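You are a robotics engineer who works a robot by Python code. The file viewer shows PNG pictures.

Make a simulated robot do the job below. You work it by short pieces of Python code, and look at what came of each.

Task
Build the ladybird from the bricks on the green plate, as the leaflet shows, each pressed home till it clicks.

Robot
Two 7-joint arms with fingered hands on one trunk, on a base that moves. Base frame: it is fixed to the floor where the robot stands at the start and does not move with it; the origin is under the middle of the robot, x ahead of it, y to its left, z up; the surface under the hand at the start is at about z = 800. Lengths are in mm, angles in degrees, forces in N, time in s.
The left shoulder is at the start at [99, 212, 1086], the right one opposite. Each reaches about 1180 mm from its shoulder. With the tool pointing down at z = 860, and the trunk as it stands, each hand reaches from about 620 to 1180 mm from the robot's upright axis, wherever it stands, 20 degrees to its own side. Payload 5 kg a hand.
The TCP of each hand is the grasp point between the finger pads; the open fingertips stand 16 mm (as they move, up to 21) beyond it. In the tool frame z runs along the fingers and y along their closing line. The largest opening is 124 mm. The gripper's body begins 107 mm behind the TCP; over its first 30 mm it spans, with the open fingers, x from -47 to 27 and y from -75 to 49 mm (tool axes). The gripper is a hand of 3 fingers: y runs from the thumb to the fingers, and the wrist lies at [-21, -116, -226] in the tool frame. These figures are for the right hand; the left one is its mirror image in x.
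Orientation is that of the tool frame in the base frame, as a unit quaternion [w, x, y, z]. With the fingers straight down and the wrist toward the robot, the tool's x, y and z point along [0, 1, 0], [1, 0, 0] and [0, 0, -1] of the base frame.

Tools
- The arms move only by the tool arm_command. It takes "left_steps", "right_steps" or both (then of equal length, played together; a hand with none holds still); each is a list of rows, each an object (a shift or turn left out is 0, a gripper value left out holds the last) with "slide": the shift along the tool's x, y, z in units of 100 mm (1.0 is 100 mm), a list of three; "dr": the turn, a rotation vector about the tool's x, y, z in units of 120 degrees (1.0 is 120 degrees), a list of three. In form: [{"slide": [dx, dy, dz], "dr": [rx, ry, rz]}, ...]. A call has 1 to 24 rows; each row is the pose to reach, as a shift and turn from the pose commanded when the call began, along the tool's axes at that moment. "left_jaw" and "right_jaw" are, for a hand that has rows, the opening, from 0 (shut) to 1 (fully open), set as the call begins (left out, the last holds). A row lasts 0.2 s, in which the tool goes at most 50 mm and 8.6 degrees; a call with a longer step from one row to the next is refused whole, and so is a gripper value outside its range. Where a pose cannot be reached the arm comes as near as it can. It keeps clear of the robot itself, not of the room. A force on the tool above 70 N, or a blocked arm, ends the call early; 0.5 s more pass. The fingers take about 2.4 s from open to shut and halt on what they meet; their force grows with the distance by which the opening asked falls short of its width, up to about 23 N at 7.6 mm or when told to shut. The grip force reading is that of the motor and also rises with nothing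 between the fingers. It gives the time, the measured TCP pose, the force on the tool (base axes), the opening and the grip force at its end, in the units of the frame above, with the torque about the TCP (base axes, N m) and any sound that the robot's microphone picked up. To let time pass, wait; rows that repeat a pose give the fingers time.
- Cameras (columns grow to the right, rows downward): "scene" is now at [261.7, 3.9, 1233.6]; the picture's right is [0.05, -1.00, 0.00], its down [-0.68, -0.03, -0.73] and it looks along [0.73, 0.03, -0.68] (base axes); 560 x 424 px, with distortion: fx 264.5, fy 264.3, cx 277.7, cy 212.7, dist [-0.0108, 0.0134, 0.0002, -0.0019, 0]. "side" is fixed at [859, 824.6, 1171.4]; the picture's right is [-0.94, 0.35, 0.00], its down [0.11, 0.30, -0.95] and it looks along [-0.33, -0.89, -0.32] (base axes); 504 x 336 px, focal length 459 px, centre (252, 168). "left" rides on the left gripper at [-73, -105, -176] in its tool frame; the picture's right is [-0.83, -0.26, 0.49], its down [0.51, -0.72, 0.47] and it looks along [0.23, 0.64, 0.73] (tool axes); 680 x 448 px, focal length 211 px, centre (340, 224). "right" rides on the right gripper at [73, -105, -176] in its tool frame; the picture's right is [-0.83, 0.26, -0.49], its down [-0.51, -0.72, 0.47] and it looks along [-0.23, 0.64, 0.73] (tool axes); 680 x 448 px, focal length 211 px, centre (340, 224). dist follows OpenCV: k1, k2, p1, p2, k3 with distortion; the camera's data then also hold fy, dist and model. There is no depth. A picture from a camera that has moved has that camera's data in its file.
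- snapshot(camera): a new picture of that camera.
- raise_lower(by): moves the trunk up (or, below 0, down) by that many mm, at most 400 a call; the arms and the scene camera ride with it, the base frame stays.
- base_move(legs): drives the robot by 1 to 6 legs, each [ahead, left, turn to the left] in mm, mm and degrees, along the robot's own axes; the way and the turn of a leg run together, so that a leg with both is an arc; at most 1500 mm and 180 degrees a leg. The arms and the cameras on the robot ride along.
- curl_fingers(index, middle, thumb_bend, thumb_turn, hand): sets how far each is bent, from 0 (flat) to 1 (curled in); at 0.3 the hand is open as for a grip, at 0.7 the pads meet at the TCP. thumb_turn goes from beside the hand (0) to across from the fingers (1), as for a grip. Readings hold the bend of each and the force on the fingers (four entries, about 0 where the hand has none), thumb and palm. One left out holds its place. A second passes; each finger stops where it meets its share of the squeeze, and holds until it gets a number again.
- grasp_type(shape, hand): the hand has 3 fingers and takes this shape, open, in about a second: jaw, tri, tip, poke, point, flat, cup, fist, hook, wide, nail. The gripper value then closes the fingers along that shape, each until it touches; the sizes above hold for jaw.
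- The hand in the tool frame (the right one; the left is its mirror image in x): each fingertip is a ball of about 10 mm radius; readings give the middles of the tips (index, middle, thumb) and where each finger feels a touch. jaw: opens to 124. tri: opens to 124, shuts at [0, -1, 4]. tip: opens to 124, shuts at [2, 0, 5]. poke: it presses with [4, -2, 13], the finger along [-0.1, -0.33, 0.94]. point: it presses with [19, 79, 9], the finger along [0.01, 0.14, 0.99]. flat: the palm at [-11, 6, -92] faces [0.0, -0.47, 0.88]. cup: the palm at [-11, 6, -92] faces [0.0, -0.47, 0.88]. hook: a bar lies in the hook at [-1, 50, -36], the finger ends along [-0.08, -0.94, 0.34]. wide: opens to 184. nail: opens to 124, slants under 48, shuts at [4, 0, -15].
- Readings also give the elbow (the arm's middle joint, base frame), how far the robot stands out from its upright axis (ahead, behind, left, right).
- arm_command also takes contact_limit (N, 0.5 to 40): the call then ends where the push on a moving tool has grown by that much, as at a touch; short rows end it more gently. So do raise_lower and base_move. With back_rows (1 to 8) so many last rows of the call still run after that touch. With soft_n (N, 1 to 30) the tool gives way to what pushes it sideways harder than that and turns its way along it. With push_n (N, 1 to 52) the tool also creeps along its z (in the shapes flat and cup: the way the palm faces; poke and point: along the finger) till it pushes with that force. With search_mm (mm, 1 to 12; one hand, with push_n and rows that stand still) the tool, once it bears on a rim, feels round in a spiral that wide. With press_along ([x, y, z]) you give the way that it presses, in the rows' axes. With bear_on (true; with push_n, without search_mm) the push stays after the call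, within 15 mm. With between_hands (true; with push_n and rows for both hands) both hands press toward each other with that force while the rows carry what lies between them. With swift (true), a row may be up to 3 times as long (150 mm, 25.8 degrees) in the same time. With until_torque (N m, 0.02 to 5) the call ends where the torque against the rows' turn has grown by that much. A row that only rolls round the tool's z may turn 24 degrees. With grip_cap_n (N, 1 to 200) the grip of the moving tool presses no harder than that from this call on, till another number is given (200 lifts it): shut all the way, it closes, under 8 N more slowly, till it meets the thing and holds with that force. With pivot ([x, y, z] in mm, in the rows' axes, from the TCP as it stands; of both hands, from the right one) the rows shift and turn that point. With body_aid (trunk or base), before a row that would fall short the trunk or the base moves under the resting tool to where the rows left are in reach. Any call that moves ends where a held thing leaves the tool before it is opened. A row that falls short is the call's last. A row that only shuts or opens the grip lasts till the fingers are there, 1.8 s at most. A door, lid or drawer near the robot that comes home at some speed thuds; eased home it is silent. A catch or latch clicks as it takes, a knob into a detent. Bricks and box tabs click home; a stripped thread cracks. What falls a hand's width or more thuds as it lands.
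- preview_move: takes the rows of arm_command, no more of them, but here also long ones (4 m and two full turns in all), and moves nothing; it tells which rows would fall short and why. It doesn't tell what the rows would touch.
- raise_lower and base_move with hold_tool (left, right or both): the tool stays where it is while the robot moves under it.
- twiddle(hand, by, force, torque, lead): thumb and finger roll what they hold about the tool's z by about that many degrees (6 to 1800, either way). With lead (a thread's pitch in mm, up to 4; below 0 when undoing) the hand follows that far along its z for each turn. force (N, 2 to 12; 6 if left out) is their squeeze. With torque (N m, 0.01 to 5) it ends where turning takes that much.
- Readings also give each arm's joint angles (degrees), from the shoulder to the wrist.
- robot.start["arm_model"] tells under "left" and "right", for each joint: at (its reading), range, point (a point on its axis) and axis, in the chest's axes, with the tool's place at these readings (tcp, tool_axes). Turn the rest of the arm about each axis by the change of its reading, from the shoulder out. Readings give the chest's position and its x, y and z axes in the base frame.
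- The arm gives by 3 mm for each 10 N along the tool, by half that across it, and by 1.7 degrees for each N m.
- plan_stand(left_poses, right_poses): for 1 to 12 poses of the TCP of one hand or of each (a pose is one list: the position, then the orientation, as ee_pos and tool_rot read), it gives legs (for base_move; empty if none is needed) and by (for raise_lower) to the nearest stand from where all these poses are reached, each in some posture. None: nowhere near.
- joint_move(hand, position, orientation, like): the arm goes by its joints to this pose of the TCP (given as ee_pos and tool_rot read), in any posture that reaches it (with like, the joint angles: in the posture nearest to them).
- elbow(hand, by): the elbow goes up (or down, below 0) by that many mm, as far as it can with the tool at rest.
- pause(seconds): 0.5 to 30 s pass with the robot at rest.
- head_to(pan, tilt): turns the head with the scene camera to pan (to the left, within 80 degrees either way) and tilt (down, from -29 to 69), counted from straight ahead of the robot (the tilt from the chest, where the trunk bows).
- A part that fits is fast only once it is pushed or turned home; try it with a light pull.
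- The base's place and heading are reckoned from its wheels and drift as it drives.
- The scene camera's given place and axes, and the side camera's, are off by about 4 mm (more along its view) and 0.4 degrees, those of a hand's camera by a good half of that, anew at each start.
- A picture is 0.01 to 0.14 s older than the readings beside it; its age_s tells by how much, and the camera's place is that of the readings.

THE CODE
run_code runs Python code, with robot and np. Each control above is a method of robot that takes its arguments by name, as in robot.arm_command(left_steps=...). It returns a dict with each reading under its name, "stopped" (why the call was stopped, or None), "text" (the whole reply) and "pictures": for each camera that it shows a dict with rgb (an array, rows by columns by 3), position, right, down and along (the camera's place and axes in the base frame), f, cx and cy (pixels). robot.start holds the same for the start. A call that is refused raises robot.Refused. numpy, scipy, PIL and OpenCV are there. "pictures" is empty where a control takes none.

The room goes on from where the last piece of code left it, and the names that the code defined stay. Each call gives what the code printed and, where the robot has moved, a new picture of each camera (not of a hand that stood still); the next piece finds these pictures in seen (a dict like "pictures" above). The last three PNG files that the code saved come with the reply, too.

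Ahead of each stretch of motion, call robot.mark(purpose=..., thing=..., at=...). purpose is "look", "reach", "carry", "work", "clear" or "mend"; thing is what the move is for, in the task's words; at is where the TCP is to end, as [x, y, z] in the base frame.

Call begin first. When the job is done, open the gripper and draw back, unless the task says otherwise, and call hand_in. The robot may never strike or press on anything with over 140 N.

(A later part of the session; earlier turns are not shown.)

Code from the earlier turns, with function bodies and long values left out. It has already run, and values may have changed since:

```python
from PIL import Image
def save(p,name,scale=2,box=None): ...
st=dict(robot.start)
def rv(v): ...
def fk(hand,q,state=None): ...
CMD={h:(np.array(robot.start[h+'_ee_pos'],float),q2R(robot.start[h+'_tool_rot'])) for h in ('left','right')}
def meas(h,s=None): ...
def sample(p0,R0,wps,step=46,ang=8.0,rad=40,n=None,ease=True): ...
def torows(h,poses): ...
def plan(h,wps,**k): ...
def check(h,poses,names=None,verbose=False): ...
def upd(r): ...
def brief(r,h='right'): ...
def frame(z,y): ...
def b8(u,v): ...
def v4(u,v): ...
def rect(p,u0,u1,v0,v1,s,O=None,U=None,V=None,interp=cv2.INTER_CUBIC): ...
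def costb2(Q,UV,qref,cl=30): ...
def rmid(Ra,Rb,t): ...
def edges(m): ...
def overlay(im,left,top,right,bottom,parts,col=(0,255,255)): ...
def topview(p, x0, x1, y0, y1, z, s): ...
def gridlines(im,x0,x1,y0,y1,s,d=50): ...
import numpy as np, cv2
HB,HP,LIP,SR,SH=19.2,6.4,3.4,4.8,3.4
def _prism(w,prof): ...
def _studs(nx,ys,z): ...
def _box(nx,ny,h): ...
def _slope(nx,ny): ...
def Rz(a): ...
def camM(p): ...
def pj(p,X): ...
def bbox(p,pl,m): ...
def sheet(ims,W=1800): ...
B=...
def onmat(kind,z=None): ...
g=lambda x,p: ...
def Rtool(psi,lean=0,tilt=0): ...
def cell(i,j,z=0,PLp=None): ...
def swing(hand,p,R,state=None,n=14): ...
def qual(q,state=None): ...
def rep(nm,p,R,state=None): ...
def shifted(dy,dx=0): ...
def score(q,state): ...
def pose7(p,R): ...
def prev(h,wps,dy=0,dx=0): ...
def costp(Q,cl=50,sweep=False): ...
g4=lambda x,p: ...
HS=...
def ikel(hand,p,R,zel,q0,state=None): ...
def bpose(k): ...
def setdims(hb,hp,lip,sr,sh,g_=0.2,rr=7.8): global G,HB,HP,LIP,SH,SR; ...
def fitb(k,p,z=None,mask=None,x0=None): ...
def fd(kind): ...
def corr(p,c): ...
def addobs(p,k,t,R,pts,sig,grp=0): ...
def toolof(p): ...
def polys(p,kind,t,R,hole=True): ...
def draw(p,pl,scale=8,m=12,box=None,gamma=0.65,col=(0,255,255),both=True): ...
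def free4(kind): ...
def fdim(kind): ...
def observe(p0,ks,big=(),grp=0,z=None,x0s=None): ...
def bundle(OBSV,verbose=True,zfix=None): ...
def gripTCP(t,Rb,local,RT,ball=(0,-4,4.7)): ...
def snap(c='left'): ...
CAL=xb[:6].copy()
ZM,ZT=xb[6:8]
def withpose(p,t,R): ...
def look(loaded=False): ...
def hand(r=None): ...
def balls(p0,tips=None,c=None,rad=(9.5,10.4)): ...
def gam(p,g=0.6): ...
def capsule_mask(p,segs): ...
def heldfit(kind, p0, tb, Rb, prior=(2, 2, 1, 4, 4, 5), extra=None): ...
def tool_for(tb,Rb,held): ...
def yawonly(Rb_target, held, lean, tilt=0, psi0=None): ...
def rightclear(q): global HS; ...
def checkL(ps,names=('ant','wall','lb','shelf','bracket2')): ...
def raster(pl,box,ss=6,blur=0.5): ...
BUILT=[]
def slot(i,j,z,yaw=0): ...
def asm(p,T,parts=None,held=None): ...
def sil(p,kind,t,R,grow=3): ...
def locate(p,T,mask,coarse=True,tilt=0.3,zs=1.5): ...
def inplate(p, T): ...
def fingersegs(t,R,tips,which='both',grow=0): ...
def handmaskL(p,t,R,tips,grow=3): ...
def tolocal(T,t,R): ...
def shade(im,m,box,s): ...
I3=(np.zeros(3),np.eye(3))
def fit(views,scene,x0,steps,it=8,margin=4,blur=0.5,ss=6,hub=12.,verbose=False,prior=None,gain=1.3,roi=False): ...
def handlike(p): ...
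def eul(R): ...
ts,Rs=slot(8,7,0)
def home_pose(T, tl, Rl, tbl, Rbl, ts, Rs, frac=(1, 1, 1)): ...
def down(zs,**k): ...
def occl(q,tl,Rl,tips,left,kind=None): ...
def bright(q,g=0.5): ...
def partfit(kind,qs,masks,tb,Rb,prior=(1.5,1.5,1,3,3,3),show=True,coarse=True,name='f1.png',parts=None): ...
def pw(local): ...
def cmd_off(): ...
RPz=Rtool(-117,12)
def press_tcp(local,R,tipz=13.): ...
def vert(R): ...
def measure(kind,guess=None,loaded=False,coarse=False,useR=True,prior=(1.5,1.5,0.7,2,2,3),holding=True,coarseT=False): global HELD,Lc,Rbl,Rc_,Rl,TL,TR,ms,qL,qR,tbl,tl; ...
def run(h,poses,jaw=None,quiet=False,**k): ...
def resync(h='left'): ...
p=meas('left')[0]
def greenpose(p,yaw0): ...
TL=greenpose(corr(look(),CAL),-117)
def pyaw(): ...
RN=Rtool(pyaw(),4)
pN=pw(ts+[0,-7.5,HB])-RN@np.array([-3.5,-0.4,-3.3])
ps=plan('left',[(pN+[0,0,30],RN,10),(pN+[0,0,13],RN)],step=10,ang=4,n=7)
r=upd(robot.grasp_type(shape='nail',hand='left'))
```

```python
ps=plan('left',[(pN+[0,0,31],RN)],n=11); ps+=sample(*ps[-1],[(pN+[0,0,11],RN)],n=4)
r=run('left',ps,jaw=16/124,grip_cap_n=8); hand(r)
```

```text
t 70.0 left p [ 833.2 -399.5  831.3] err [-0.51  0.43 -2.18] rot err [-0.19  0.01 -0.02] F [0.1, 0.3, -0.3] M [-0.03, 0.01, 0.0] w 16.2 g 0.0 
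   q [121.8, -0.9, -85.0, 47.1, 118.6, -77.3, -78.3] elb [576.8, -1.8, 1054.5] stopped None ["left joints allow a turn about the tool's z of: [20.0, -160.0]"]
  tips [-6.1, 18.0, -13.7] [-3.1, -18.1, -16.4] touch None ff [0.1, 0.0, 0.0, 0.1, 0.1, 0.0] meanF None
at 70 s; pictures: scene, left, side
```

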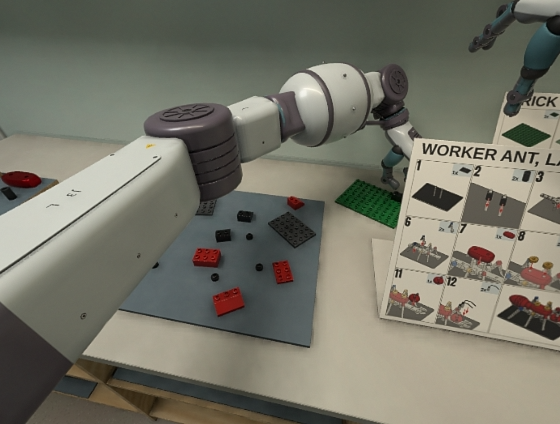

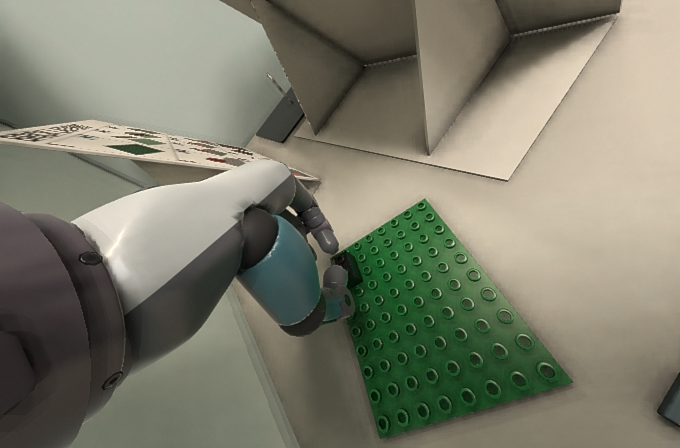

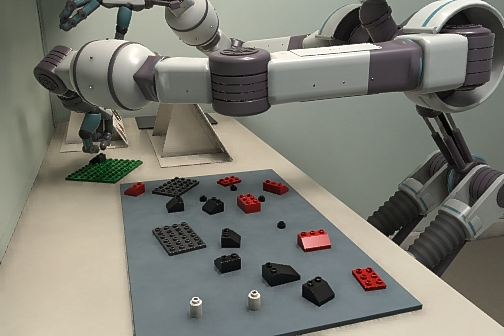

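```python
Lc=look(); t,R=Lc['tool']; pL=corr(Lc,CAL); tips=Lc['tips']
TL=locate(pL,TL,handmaskL(pL,t,R,tips,6),coarse=False); qL=inplate(pL,TL); tl,Rl=tolocal(TL,t,R)
print('index',tl+Rl@np.array(tips[0])-ts,'thumb',tl+Rl@np.array(tips[2])-ts,'tcp',tl-ts)
Image.fromarray(draw(pL,balls(Lc)+polys(qL,'leg',ts,Rs),9,box=(295,215,390,335),gamma=0.5)).save('f1.png')
save(gam(snap('right'),0.5),'f2.png',10,(120,280,230,400)); save(gam(snap('side')),'f3.png',16,(65,125,135,185))
```

```text
plate [ 820.52 -335.05  800.98] yaw -121.03 tilt [ 0.19 -0.03] rms 6.8
index [ 19.08 -10.57  38.63] thumb [-17.03  -7.76  41.43] tcp [ 1.13 -3.46 25.36]
at 70 s; pictures: f1.png, f2.png, f3.png
```

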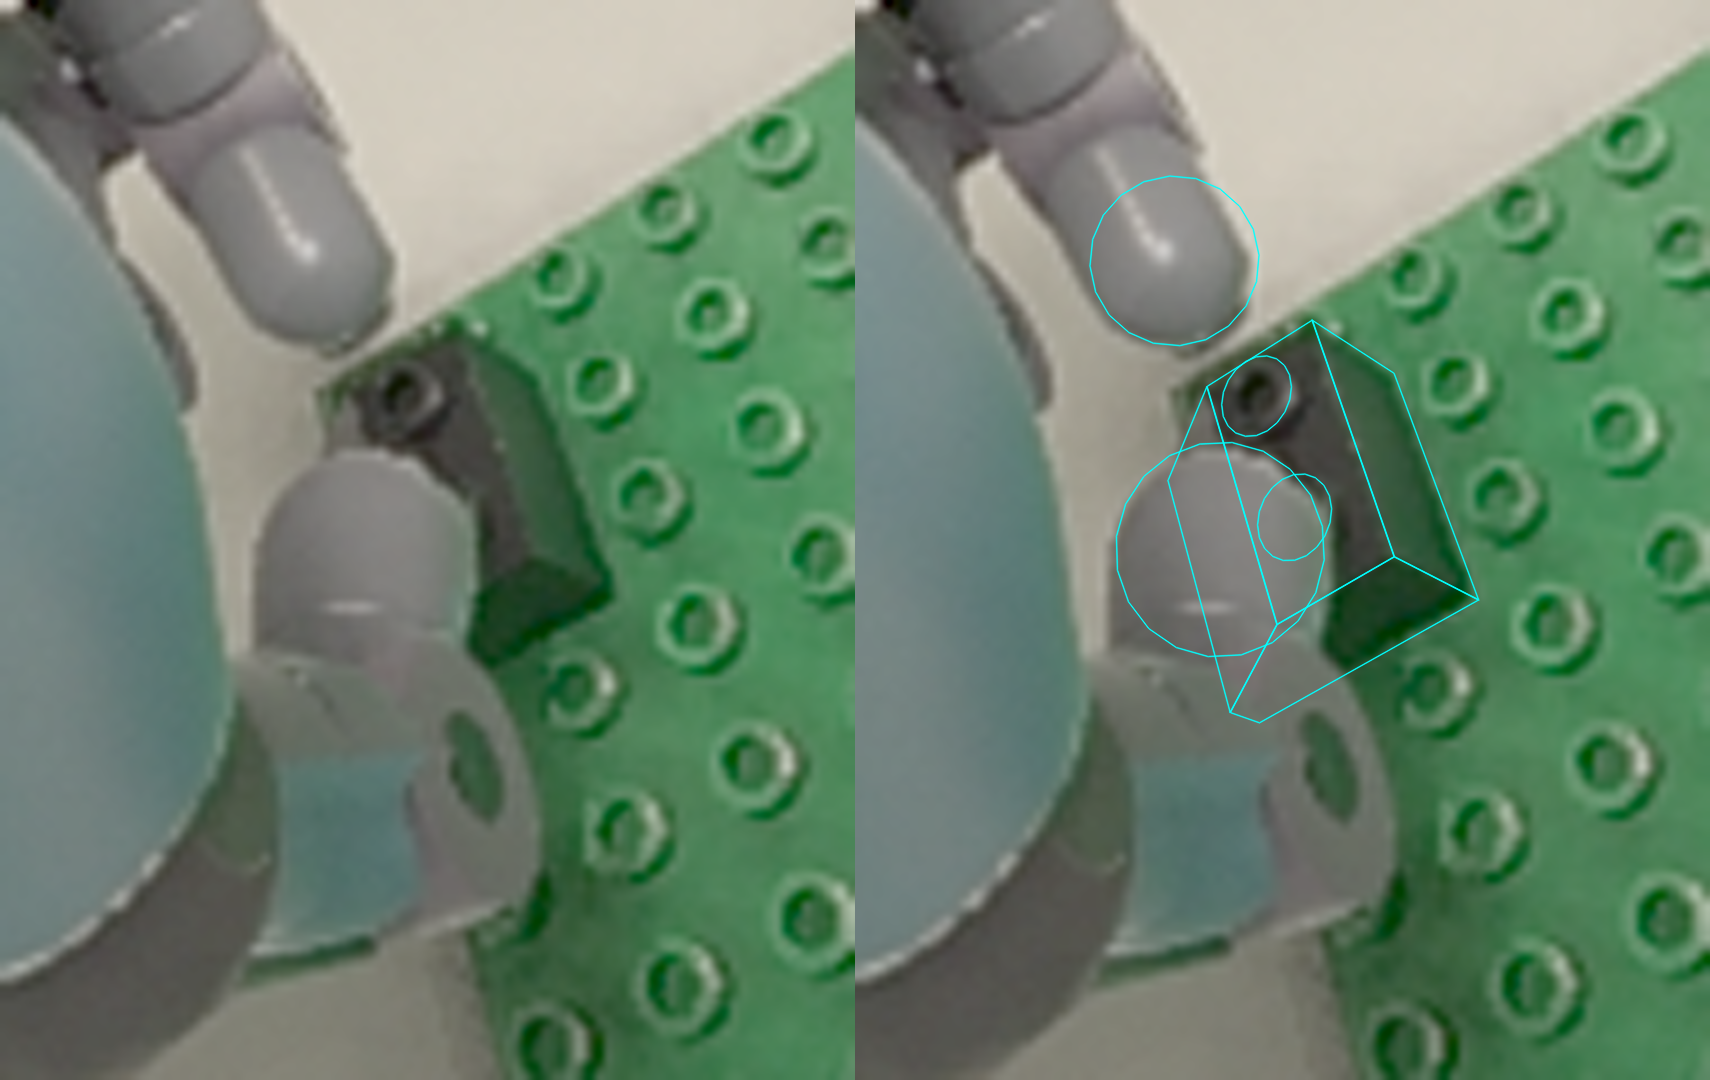

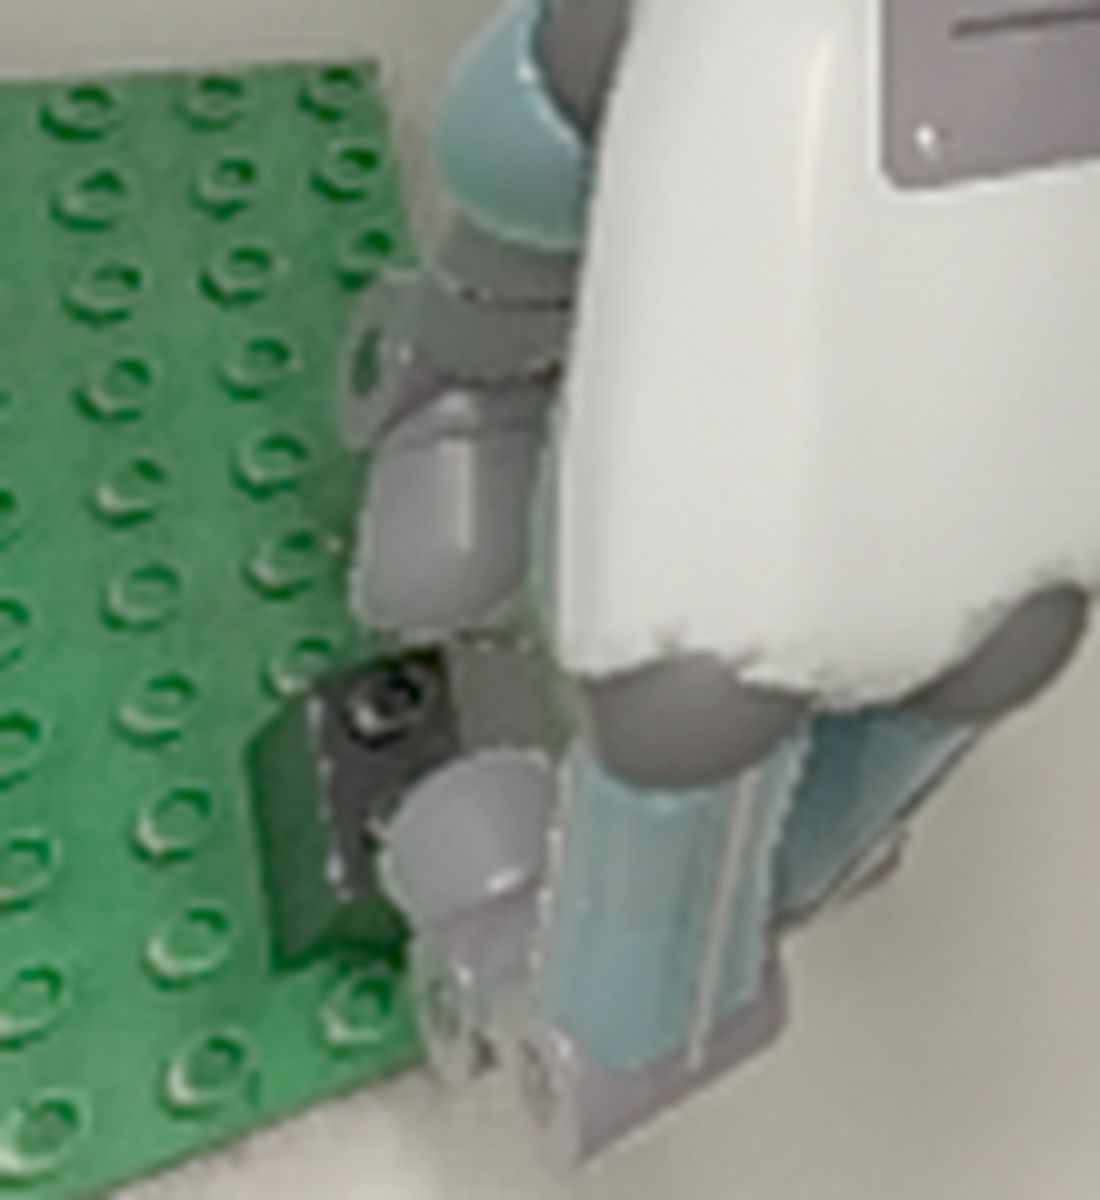

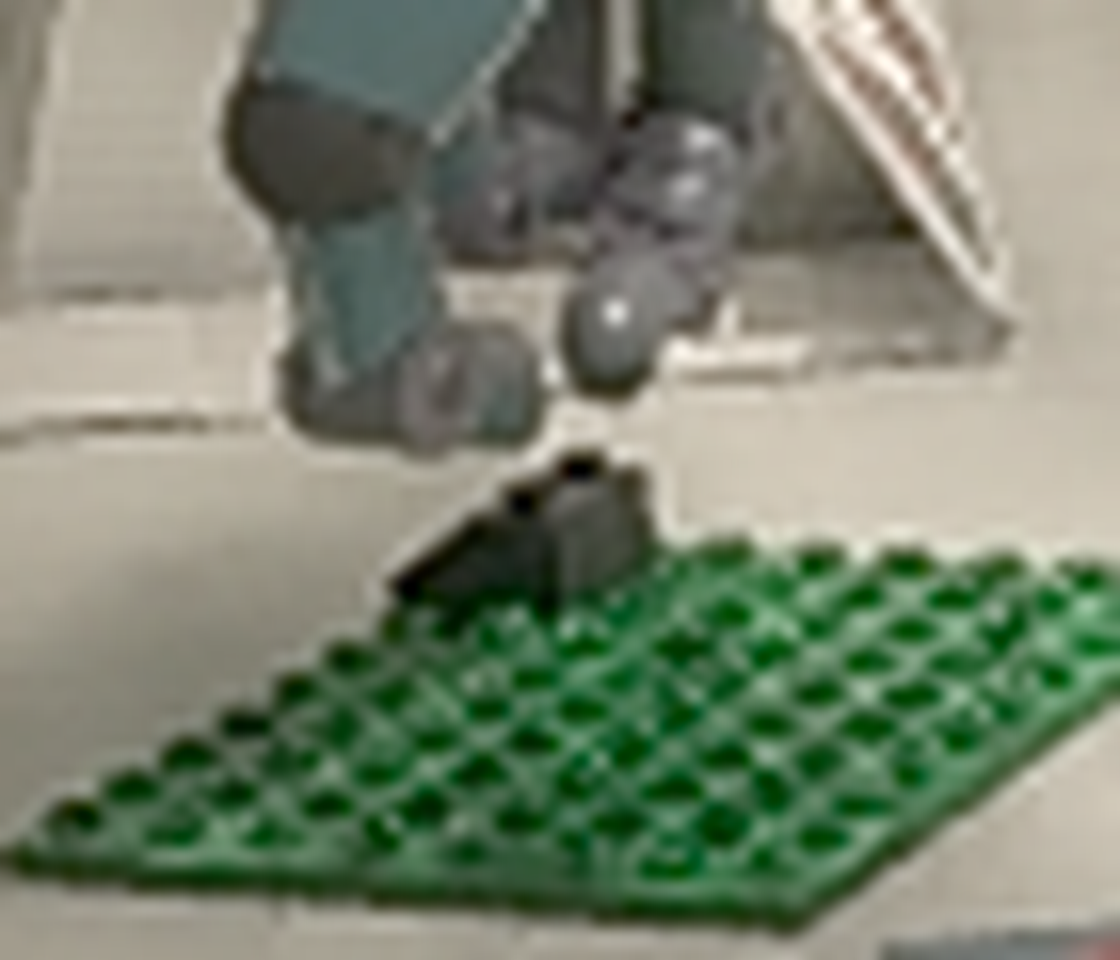

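```python
def backp(q,u,v,z):
    d=np.array([(u-q['cx'])/q['f'],(v-q['cy'])/q['f'],1])@camM(q); return q['position']+d*(z-q['position'][2])/d[2]
for dz in (10.5,11.5,12.5): print(dz,[backp(qL,295+u/9,215+v/9,ts[2]+38.6-dz)-ts for u,v in ((333,357),(388,322))])
mid=(np.array(tips[0])+np.array(tips[2]))/2
RN=Rtool(pyaw()+4,3); pc=CMD['left'][0]
want=pw(ts+[0,-7.5,0]); cur=Lc['tool'][0]+RN@(mid+[0,0,11.5]); pN=pc+np.r_[(want-cur)[:2],0]; zt=pc[2]-(tl-ts)[2]   # commanded z at which the TCP is level with the plate's top
print(pN,zt)
r=run('left',[(np.r_[pN[:2],zt+z],RN) for z in (23,20.5,18.5,17,16,15,15,15)]); hand(r); print(meas('left')[0][2]-zt)
```

```text
10.5 [array([14.51, -3.3 , 28.1 ]), array([ 14.49, -11.36,  28.1 ])]
11.5 [array([15.23, -2.78, 27.1 ]), array([ 15.22, -10.89,  27.1 ])]
12.5 [array([15.96, -2.26, 26.1 ]), array([ 15.95, -10.42,  26.1 ])]
[ 834.95 -399.08  833.48] 808.1167943464552
t 71.9 left p [ 835.3 -399.7  824.5] err [ 0.35 -0.62  1.38] rot err [-0.08  0.07 -0.29] F [-1.8, 0.6, 4.7] M [-0.02, 0.06, 0.01] w 16.4 g 0.0 
   q [121.3, -0.5, -85.2, 47.6, 117.7, -75.6, -74.6] elb [573.7, 7.0, 1055.1] stopped None ["left joints allow a turn about the tool's z of: [30.0, -160.0]"]
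  tips [-5.7, 17.1, -15.0] [-3.1, -18.1, -16.4] touch [[-6.9, 10.9, -5.9], None, None] ff [5.1, 0.1, 0.0, 0.0, 0.0, 0.0] meanF [-1.52, 0.09, 4.28]
16.383205653544792
at 72 s; pictures: scene, left, side
```

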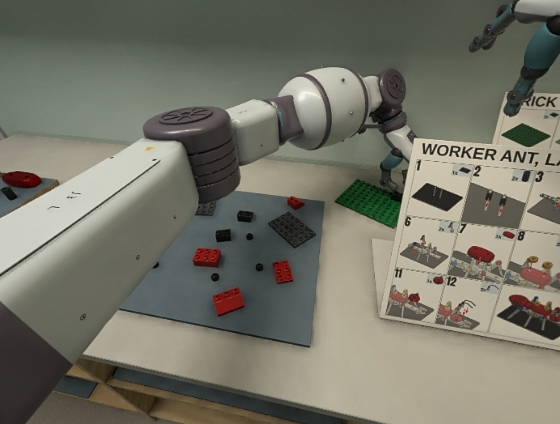

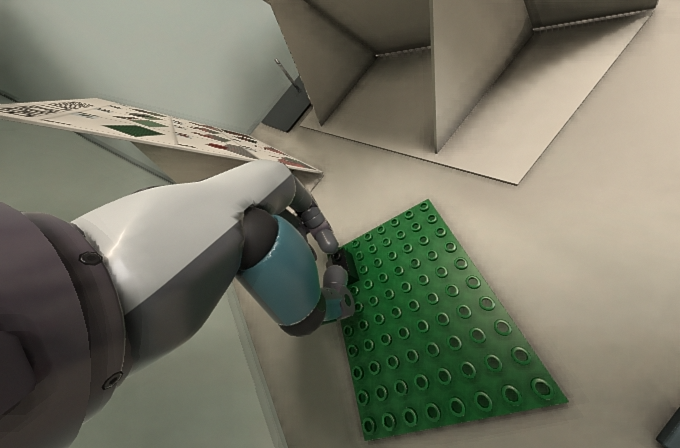

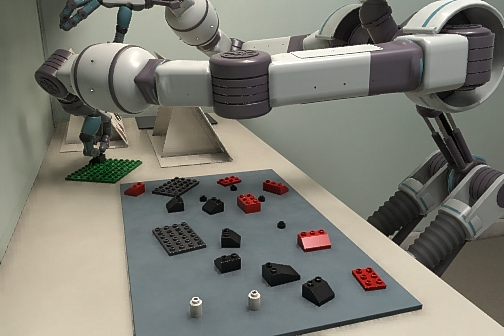

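```python
RN=Rtool(pyaw()+4,3,-3)
pN[:2]+=(Rz(pyaw())@np.array([0.5,0,0]))[:2]
r=run('left',[(np.r_[pN[:2],zt+z],RN) for z in (18.5,18.5,17.5,15.5,14,12.7,11.5,11,11,11)],jaw=23/124); hand(r); print(meas('left')[0][2]-zt)
```

```text
t 74.0 left p [ 834.7 -399.9  820.5] err [ 0.   -0.39  1.38] rot err [ 0.29 -0.03  0.11] F [0.2, 0.4, 4.3] M [0.08, -0.03, 0.02] w 24.3 g 0.1 
   q [120.0, 0.0, -83.7, 47.3, 118.5, -75.5, -75.5] elb [576.4, 8.5, 1041.1] stopped None ["left joints allow a turn about the tool's z of: [20.0, -160.0]"]
  tips [-4.6, 22.5, -14.7] [-3.0, -21.8, -16.8] touch [[-7.4, 15.7, -4.4], None, [-9.9, -14.8, -6.8]] ff [0.5, 0.0, 0.1, 0.0, 3.6, 0.0] meanF [0.41, 0.06, 3.66]
12.383205653544792
at 74 s; pictures: scene, left, side
```

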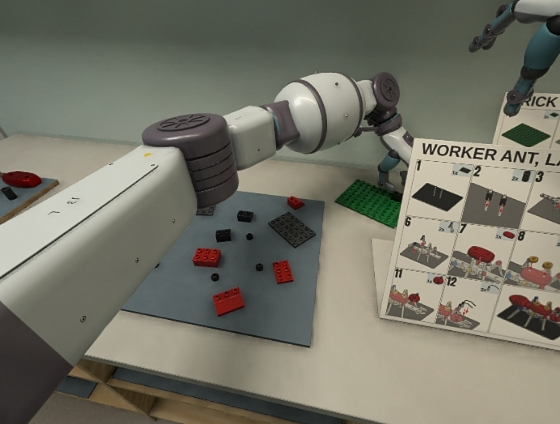

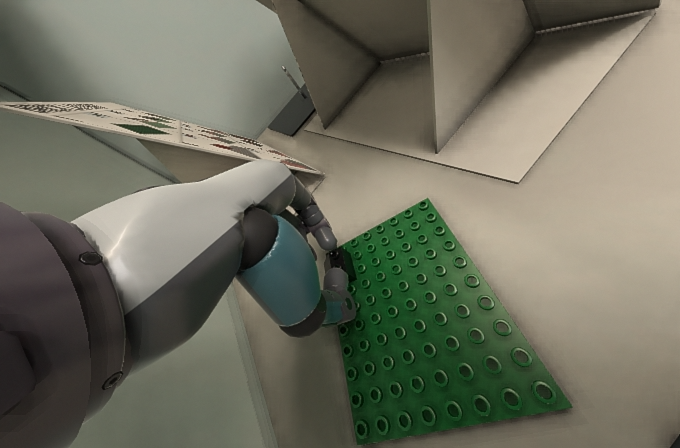

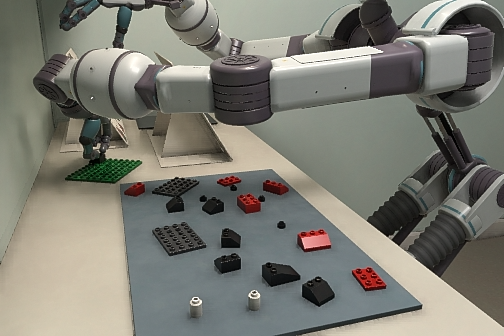

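```python
r=run('left',[(np.r_[pN[:2],zt+12.3],RN)]*6,jaw=0,grip_cap_n=5); hand(r); print(meas('left')[0][2]-zt)
```

```text
t 75.7 left p [ 834.2 -398.6  820.8] err [-0.5   0.91  0.38] rot err [ 0.29 -0.03  0.11] F [-2.2, 0.0, 0.6] M [-0.01, 0.03, 0.03] w 19.8 g 4.7 
   q [120.0, 0.1, -83.6, 47.6, 118.5, -75.4, -75.4] elb [573.4, 12.4, 1041.3] stopped None ["left joints allow a turn about the tool's z of: [30.0, -160.0]"]
  tips [-5.0, 19.9, -14.9] [-3.4, -19.8, -16.4] touch [[-3.9, 12.0, -7.6], None, [-2.6, -11.4, -7.4]] ff [4.0, 0.0, 0.0, 0.0, 3.7, 0.0] meanF [-0.03, 0.01, 1.86]
12.683205653544746
at 76 s; pictures: scene, left, side
```

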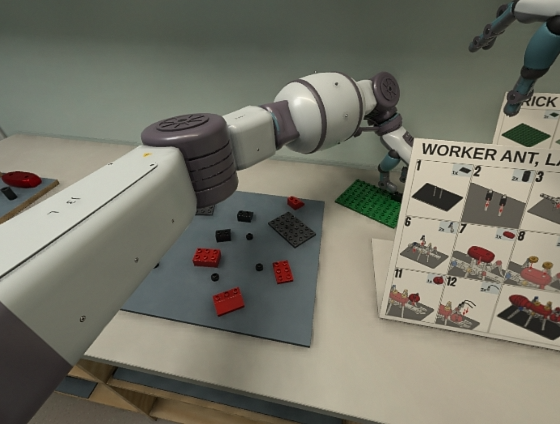

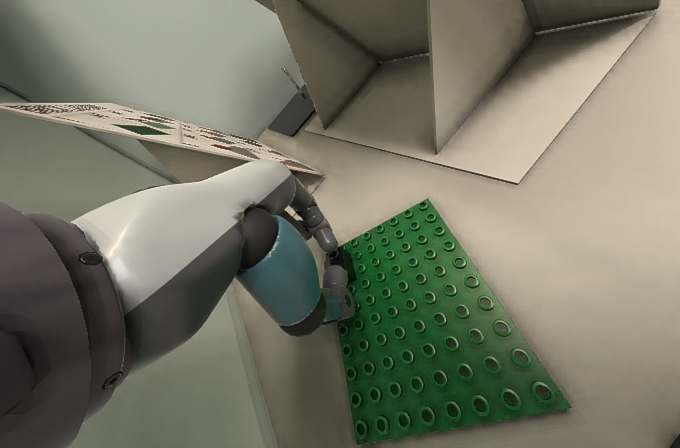

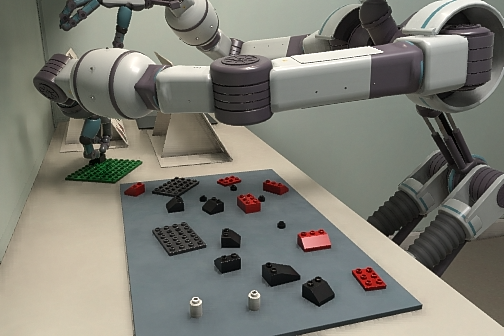

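```python
p0,R0=CMD['left']; c0=TL[0].copy(); y0=pyaw(); c1=np.array([824,-310,c0[2]]); y1=-94.
ps=[]
for f in (0.04,0.13,0.26,0.41,0.56,0.70,0.82,0.92,0.98,1.0):
    Rw=Rz((y1-y0)*f); ps.append((c0+(c1-c0)*f+Rw@(p0-c0)+[0,0,0.6],Rw@R0))
ps+=[(ps[-1][0]+[0,0,z],ps[-1][1]) for z in (1.5,3,3)]
assert checkL(ps)>15
robot.mark(purpose='work',thing='green plate',at=ps[-1][0].tolist())
r=run('left',ps,grip_cap_n=8); hand(r); TL=(c1,Rz(y1))
```

```text
13 rows {'ant': (66, 14), 'lb': (88, 5), 'wall': (23, 10), 'shelf': (245, 14), 'bracket2': (125, 14)} right arm 114 elbow z 1041 q [122.  10. -88.  62. 111. -57. -47.] ikerr 0.2
t 78.8 left p [ 866.4 -361.4  821.9] err [ 0.47 -0.42 -2.12] rot err [ 0.02  0.13 -0.2 ] F [0.7, 0.8, 0.7] M [-0.03, 0.0, 0.03] w 17.4 g 3.7 
   q [122.4, 10.0, -89.1, 61.7, 112.8, -56.6, -47.5] elb [574.1, 94.5, 1057.9] stopped None ["left joints allow a turn about the tool's z of: [50.0, -190.0]"]
  tips [-4.9, 17.0, -15.3] [-3.3, -18.2, -18.2] touch None ff [0.0, 0.0, 0.1, 0.0, 0.2, 0.1] meanF None
at 79 s; pictures: scene, left, side
```

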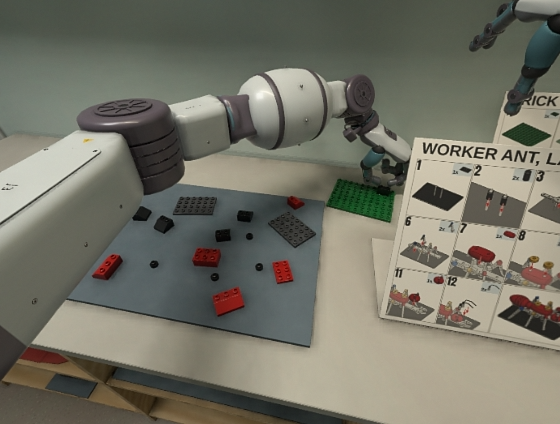

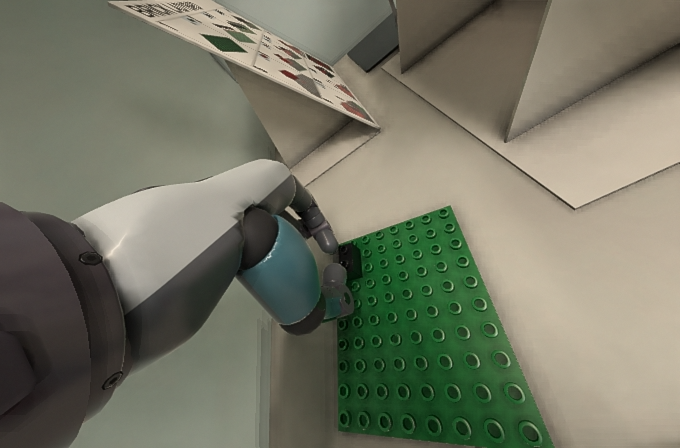

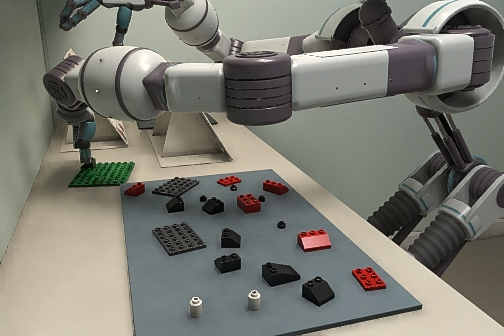

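```python
Lc=look(True); t,R=Lc['tool']; pL=corr(Lc,CAL); tips=Lc['tips']; TL=greenpose(pL,-94); 
TL=locate(pL,TL,handmaskL(pL,t,R,tips,6),tilt=2,zs=3); qL=inplate(pL,TL); tl,Rl=tolocal(TL,t,R); print('tcp',tl-ts)
p=snap('right'); TR=greenpose(p,-94); TR=(np.array([TL[0][0]+1.3,TL[0][1]-4,TL[0][2]]),Rz(pyaw()-0.35)); q=inplate(p,TR); TR=locate(p,TR,capsule_mask(q,fingersegs(tl,Rl,tips,grow=8)),tilt=2,zs=3)
Image.fromarray(draw(qL,asm(qL,I3),3,gamma=0.6)).save('f1.png')
```

```text
outline 827.1 -305.5 159 127 -105.0
   plate [ 827.15 -305.77  798.87] yaw -105.11 tilt [-0.    0.24] rms 6.2
tcp [-4.37  4.38 16.36]
   outline 829.5 -309.8 161 130 -105.7
   plate [ 828.76 -309.28  800.49] yaw -105.42 tilt [-0.15  0.2 ] rms 5.7
at 79 s; pictures: f1.png
```

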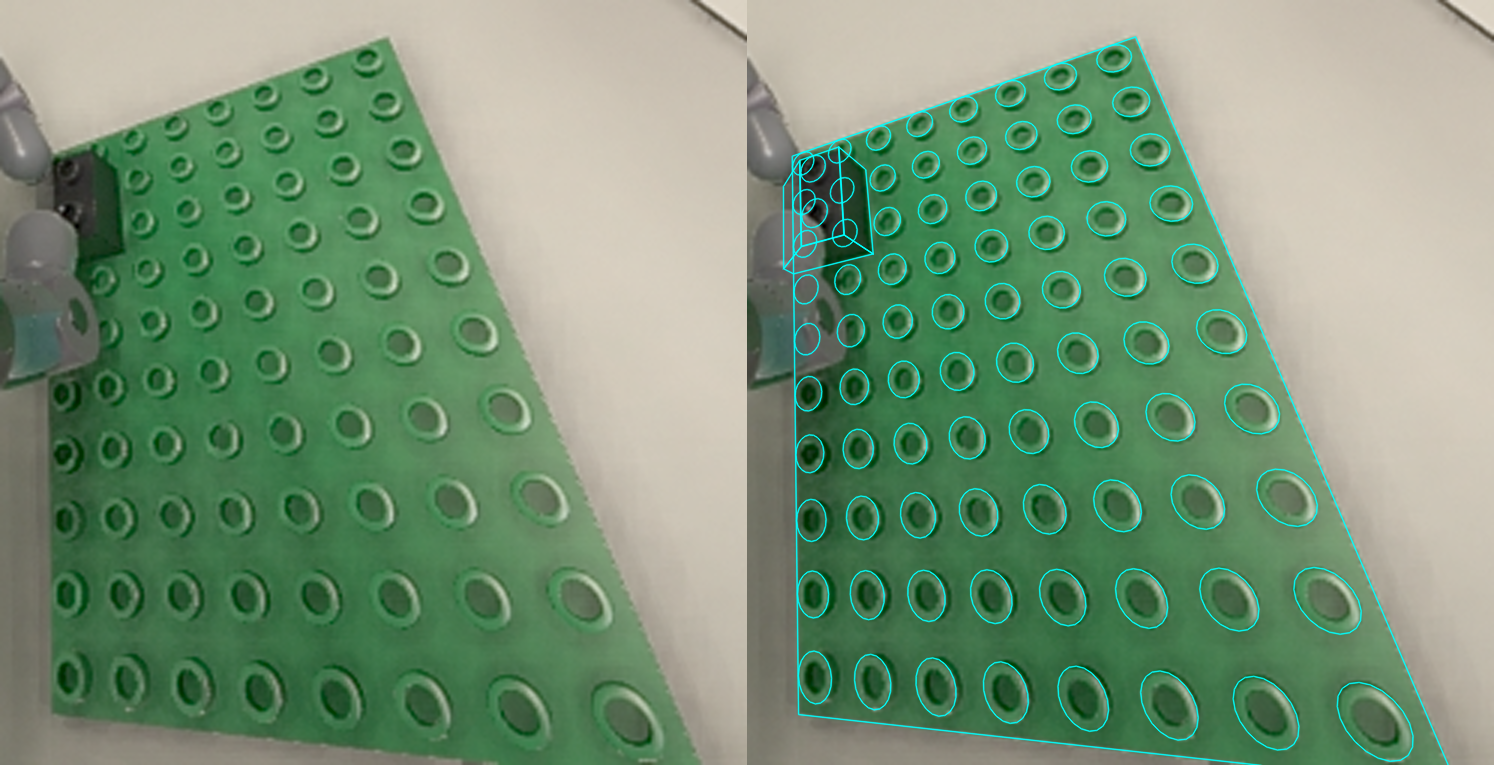

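```python
r=upd(robot.pause(seconds=0.5)); brief(r,'left'); hand(r)
Sd5=snap('side'); q=np.array(st['left_joint angles']); p_,R_,pts,ax=fk('left',q); print(p_,pts[5],ax[5])
w=pts[5]+meas('left')[0]-p_
im=cv2.resize(gam(Sd5,0.8)[30:230,0:140],None,fx=6,fy=6,interpolation=cv2.INTER_CUBIC)
def put(X,col):
    uv=(pj(Sd5,X)-[0,30])*6; cv2.polylines(im,[uv.astype(np.int32)],False,col,1,cv2.LINE_AA)
put(np.array([(1004+0.054*y,y,800) for y in (-900,200)]),(255,0,0))
put(np.array([(1004+0.054*w[1],w[1],z) for z in (800,1150)]),(255,0,0))
for dx in (0,50,65): put(np.array([w+[dx,0,z] for z in (-70,70)]),(0,255,255))
Image.fromarray(im).save('f1.png'); print(w,1004+0.054*w[1]-w[0])
```

```text
t 79.3 left p [ 866.4 -361.4  822.2] err [ 0.47 -0.42 -1.82] rot err [ 0.02  0.13 -0.2 ] F [0.0, 0.8, 0.5] M [0.01, 0.0, 0.03] w 15.0 g 3.3 
   q [122.4, 10.0, -89.1, 61.6, 112.8, -56.7, -47.6] elb [574.1, 94.5, 1057.9] stopped None []
  tips [-5.1, 16.3, -14.5] [-2.8, -17.1, -18.3] touch [[-10.8, 10.0, -5.7], None, [-10.9, -10.0, -7.9]] ff [0.3, 0.0, 0.0, 0.0, 0.4, 0.1] meanF [0.34, 0.07, -0.01]
[ 865.93 -361.06  823.82] [ 876.33 -233.48 1043.65] [-0.7  -0.56  0.44]
[ 876.8  -233.82 1042.03] 114.56912343550334
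at 79 s; pictures: scene, side, f1.png
```

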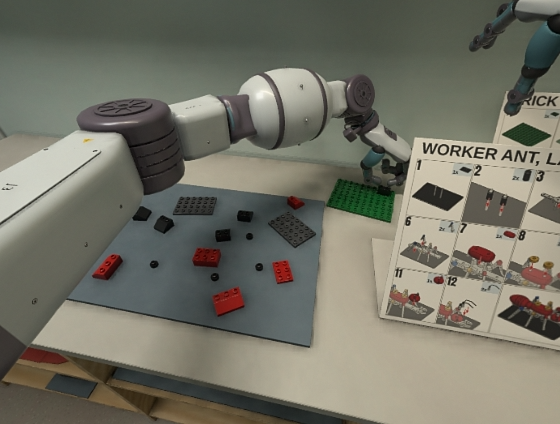

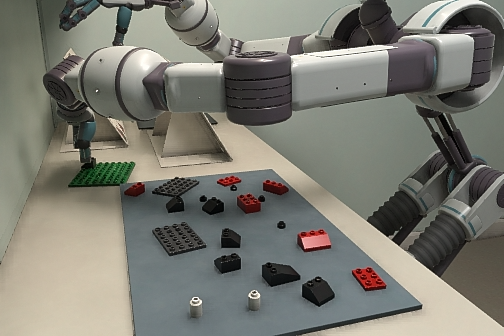

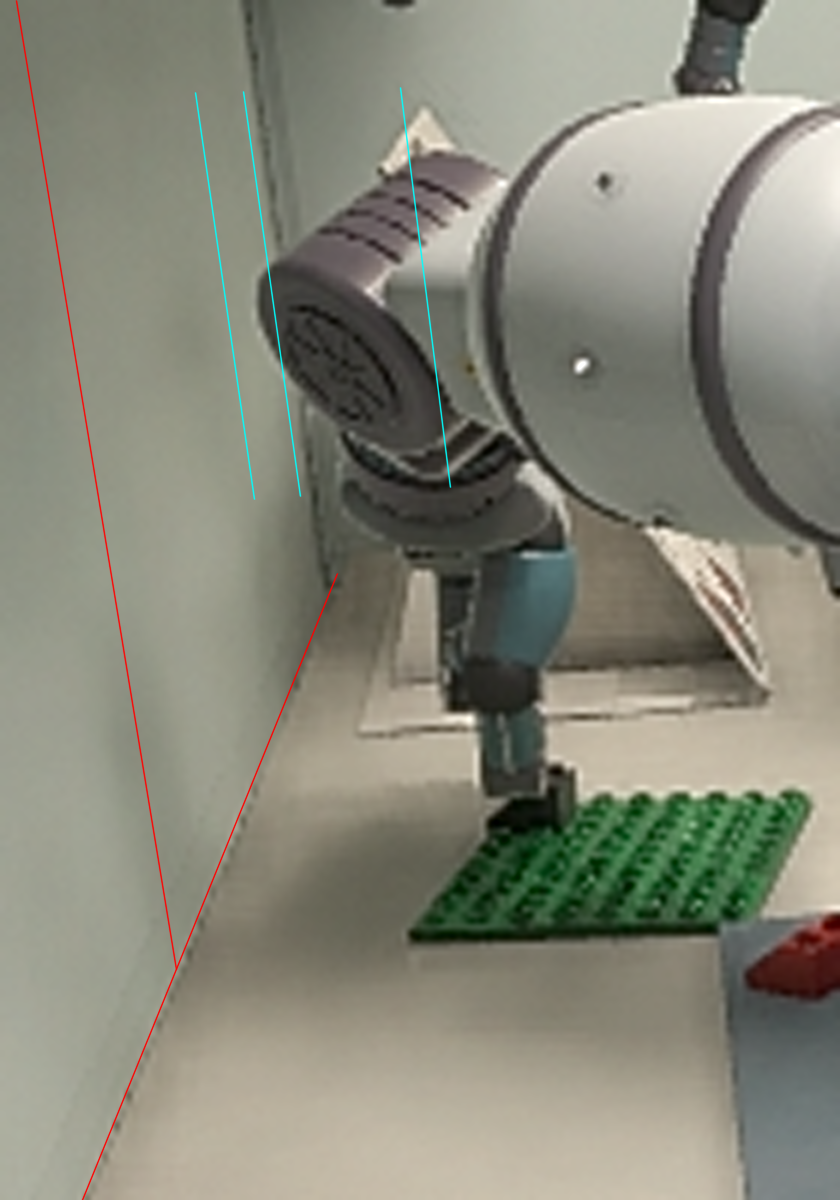

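```python
def spheres(hand,q,state=None):
    p,R,pts,ax=fk(hand,q,state); hs=HS.copy()
    if hand=='left': hs[:,0]*=-1
    C=list(p+hs[:,:3]@R.T); r_=list(hs[:,3])
    C+= [pts[5],pts[6],pts[3],pts[4],0.6*pts[4]+0.4*pts[5],0.3*pts[4]+0.7*pts[5],0.5*(pts[2]+pts[3]),0.25*pts[2]+0.75*pts[3]]
    r_+=[56,45,80,60,85,65,70,65]
    return np.array(C),np.array(r_),p,R
def look(loaded=False):
    p=snap('left'); tp,Rp=toolof(p); tm,Rm=meas('left'); tc,Rc=CMD['left']
    t=0.75*tm+0.25*tp if (loaded or np.linalg.norm(tm-tc)>3.5) else 0.25*tc+0.5*tm+0.25*tp
    q=withpose(p,t,rmid(Rm,Rp,0.5)); q['tips']=st['left_fingertips']; return q
NAIL=np.array([-3.9,0.4,-5.6]); JN=23.5/124
def nail_pick_pose(k,flip=False,jy=-6.5,lean=0):
    t,Rb=bpose(k); R=Rtool(B[k][3]+(180 if flip else 0)+2,lean,-2.7)
    return t+Rb@np.array([0,jy,HB])-R@NAIL,R
B['B'][1:]=[709.2,-18.4,-91.6]
pG,RG=nail_pick_pose('B'); p0,R0=CMD['left']
ps=[(p0+[0,0,3],R0)]+sample(p0+[0,0,3],R0,[(p0+[-3,8,42],R0,25),(pG+[15,-45,42],RG,40),(pG+[0,0,30],RG)],step=44)
assert checkL(ps)>15
robot.mark(purpose='reach',thing='black slope brick (leg 2)',at=pG.tolist())
r=run('left',ps,jaw=JN); hand(r)
```

```text
12 rows {'ant': (64, 9), 'lb': (123, 5), 'wall': (60, 10), 'shelf': (211, 14), 'bracket2': (120, 10)} right arm 138 elbow z 1060 q [123.  55. -88. 103. 117. -61. -49.] ikerr 0.2
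t 82.2 left p [706.4 -19.4 852.7] err [-0.2  -1.34  0.79] rot err [-0.05 -0.11 -0.05] F [0.4, -0.2, 0.2] M [-0.02, 0.05, -0.01] w 24.0 g 0.1 
   q [122.8, 54.8, -87.5, 102.9, 116.8, -61.3, -48.8] elb [404.8, 413.1, 1068.5] stopped None ["left joints allow a turn about the tool's z of: [140.0, -190.0]"]
  tips [-3.6, 22.2, -14.0] [-2.4, -22.2, -17.8] touch None ff [0.1, 0.1, 0.1, 0.0, 0.0, 0.0] meanF None
at 82 s; pictures: scene, left, side
```

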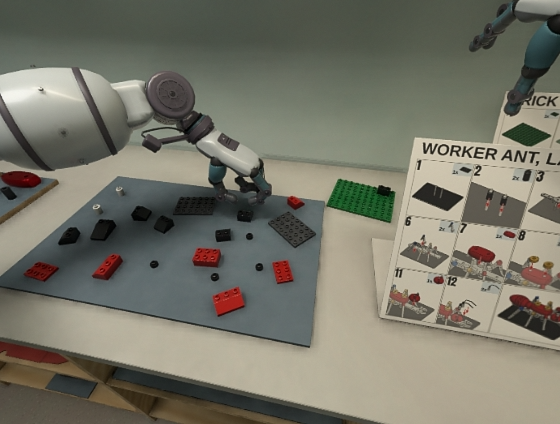

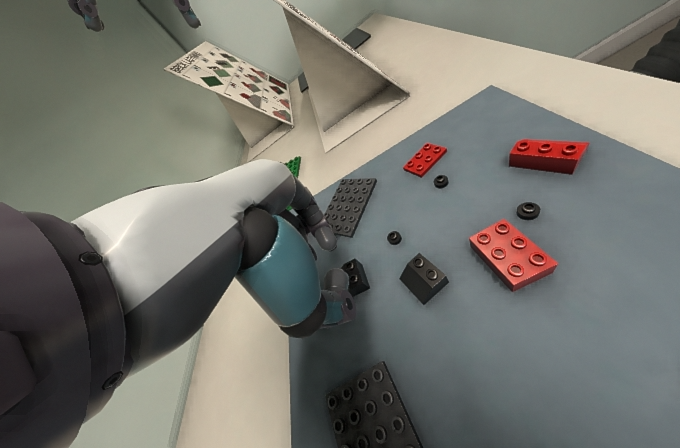

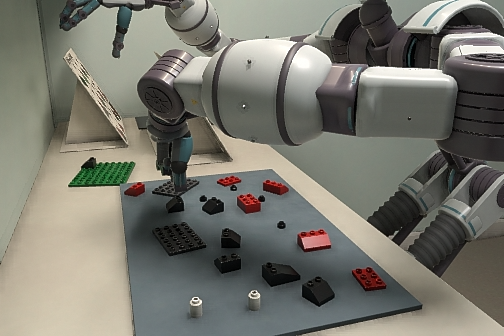

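```python
def fingersegs(t,R,tips,which='both',grow=0):
    ti,tt=np.array(tips[0]),np.array(tips[2]); W=lambda v:t+R@np.array(v,float); s=[]; nail=tt[2]<-8
    if which in('both','thumb'):
        k=tt+([0,-25,-7] if nail else [0,-9,-24])
        s+=[(W(tt),W(k),11.5+grow),(W(k+[-6,0,0]),W(k+[7,0,0]),11.5+grow),(W(k),W((0,-50 if nail else -46,-55)),14+grow),(W((0,-47 if nail else -44,-58)),W((0,-35,-100)),21+grow)]
    if which in('both','index'):
        k=ti+([0,21,-5] if nail else [0,8,-20]); k2=ti+([-2,32,-27] if nail else [-2,22,-42])
        s+=[(W(ti),W(k),10.5+grow),(W(k),W(k2),12.5+grow),(W(k2),W((-8,25,-85)),15+grow)]
    if which=='both': s+=[(W((14,42,-50)),W((12,-4,-56)),15+grow),(W((14,42,-50)),W((14,25,-90)),15+grow),(W((0,15,-95)),W((10,-60,-190)),42+grow)]
    return s
def sight(k,others=()):
    global Lc
    Lc=look(); t,R=Lc['tool']; p=corr(Lc,CAL); m=handmaskL(p,t,R,Lc['tips'],1); pb=bright(p,0.7)
    x,e=fitb(k,pb,mask=m); print(k,x,'was',np.round(B[k][1:],1),'rms',round(e,1),'tool-cmd',t-CMD['left'][0]); B[k][1:1+len(x)]=[float(v) for v in x]
    for o in others:
        if o.startswith('grey'): print(o,fit([(p,m)],free4('grey'),np.r_[B[o][1:3],ZM,B[o][3]],[.4,.4,.4,.3],it=12,ss=4,blur=0.8)[0],np.round(B[o][1:],1))
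        else: print(o,fitb(o,pb,mask=m)[0],np.round(B[o][1:],1))
    pl=onmat(B[k][0])(x,p); box=bbox(p,pl,14); s=int(max(3,min(9,480//max(box[2]-box[0],box[3]-box[1])))); Image.fromarray(shade(draw(p,pl,s,box=box,gamma=0.55),m,box,s)).save('f1.png')
sight('B',('C','grey2'))
```

```text
B [709.78 -17.91 -90.64] was [709.2 -18.4 -91.6] rms 5.7 tool-cmd [ 0.08 -0.87  0.64]
C [641.    15.5  -73.69] [640.8  15.1 -73.7]
grey2 [ 684.23 -132.95  807.79   46.54] [ 683.6 -132.9   46.5]
at 82 s; pictures: f1.png
```

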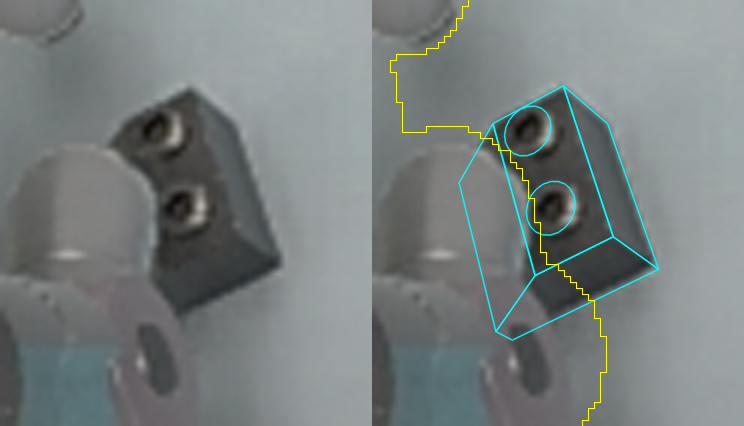

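```python
def nailmid(tips): return (np.array(tips[0])+np.array(tips[2]))/2+[0,0.1,10.2]
def nail_pick_pose(k,flip=False,jy=-6.5,lean=0,tilt=-4.5,mid=None):
    t,Rb=bpose(k); R=Rtool(B[k][3]+(180 if flip else 0)+2,lean,tilt)
    return t+Rb@np.array([0,jy,HB])-R@(NAIL if mid is None else mid),R
def descend(p,R,zs,n0=2,**k):
    p0,R0=CMD['left']; ps=[]
    for i,z in enumerate(zs):
        f=min(1,(i+1)/n0); ps.append((np.r_[p0[:2]+(p[:2]-p0[:2])*f,p[2]+z],rmid(R0,R,f)))
    r=run('left',ps,**k); hand(r); print('  above target',meas('left')[0]-p); return r
pG,RG=nail_pick_pose('B',mid=(nailmid(st['left_fingertips'])+NAIL)/2)
r=descend(pG,RG,[23,14,8,4,1,-1.5,-2.5,-2.5,-2.5])
```

```text
t 84.3 left p [706.4 -17.1 818.9] err [-0.34  0.85 -0.47] rot err [0.14 0.17 0.13] F [1.6, -1.2, 0.7] M [-0.01, 0.02, 0.0] w 24.4 g 0.1 
   q [120.8, 55.3, -88.7, 102.6, 117.2, -58.1, -50.6] elb [403.6, 419.3, 1054.7] stopped None ["left joints allow a turn about the tool's z of: [140.0, -190.0]"]
  tips [-4.4, 23.2, -13.7] [-2.8, -23.4, -17.4] touch None ff [0.0, 0.1, 0.0, 0.1, 0.0, 0.0] meanF [0.68, -0.61, 2.51]
  above target [-0.34  0.85 -2.97]
at 84 s; pictures: scene, left, side
```

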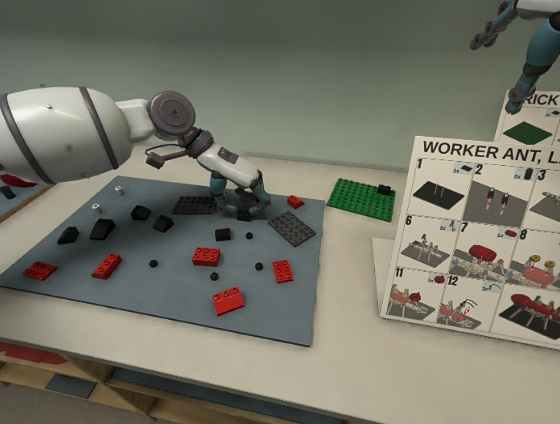

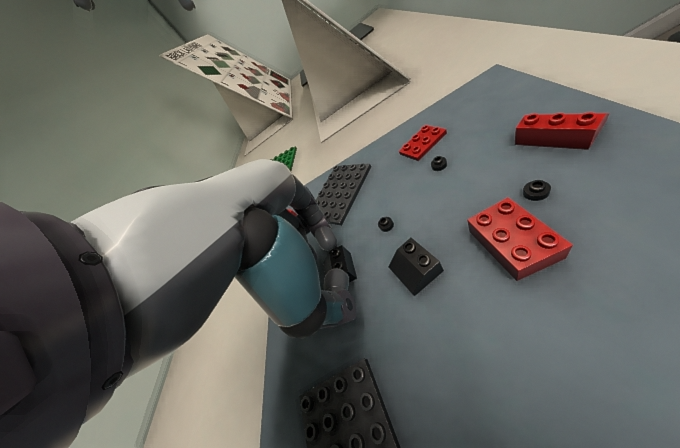

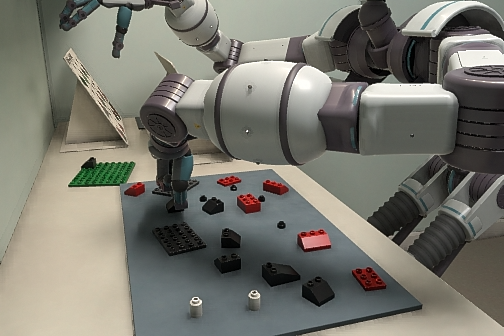

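```python
r=upd(robot.pause(seconds=0.5)); brief(r,'left'); hand(r)
old=list(B['B']); sight('B',('C','grey2')); B['B']=old
t,R=Lc['tool']; tb,Rb=bpose('B')
for tip,o in ((st['left_fingertips'][0],[0,-6.8,10.3]),(st['left_fingertips'][2],[0,7,10])): print(Rb.T@(t+R@(np.array(tip)+o)-tb))
save(gam(snap('scene')),'f3.png',14,(200,175,285,240))
```

```text
t 84.8 left p [706.4 -16.  819. ] err [-0.34  1.95 -0.37] rot err [0.26 0.17 0.01] F [0.3, -0.3, 1.4] M [-0.01, -0.02, 0.06] w 24.3 g 0.1 
   q [120.8, 55.3, -88.8, 102.6, 117.1, -58.1, -50.6] elb [403.6, 419.3, 1054.7] stopped None []
  tips [-4.4, 23.2, -13.7] [-2.8, -23.4, -17.4] touch None ff [0.2, 0.1, 0.1, 0.0, 0.2, 0.0] meanF [-0.27, 0.35, 0.93]
B [707.96 -16.54 -91.97] was [709.8 -17.9 -90.6] rms 5.3 tool-cmd [-0.28  0.98 -0.37]
C [640.18  16.53 -74.06] [640.8  15.1 -73.7]
grey2 [ 683.51 -132.71  807.21   46.43] [ 683.6 -132.9   46.5]
[15.34 -7.15 15.32]
[-17.71  -6.7   16.84]
at 85 s; pictures: scene, side, f1.png, f3.png
```

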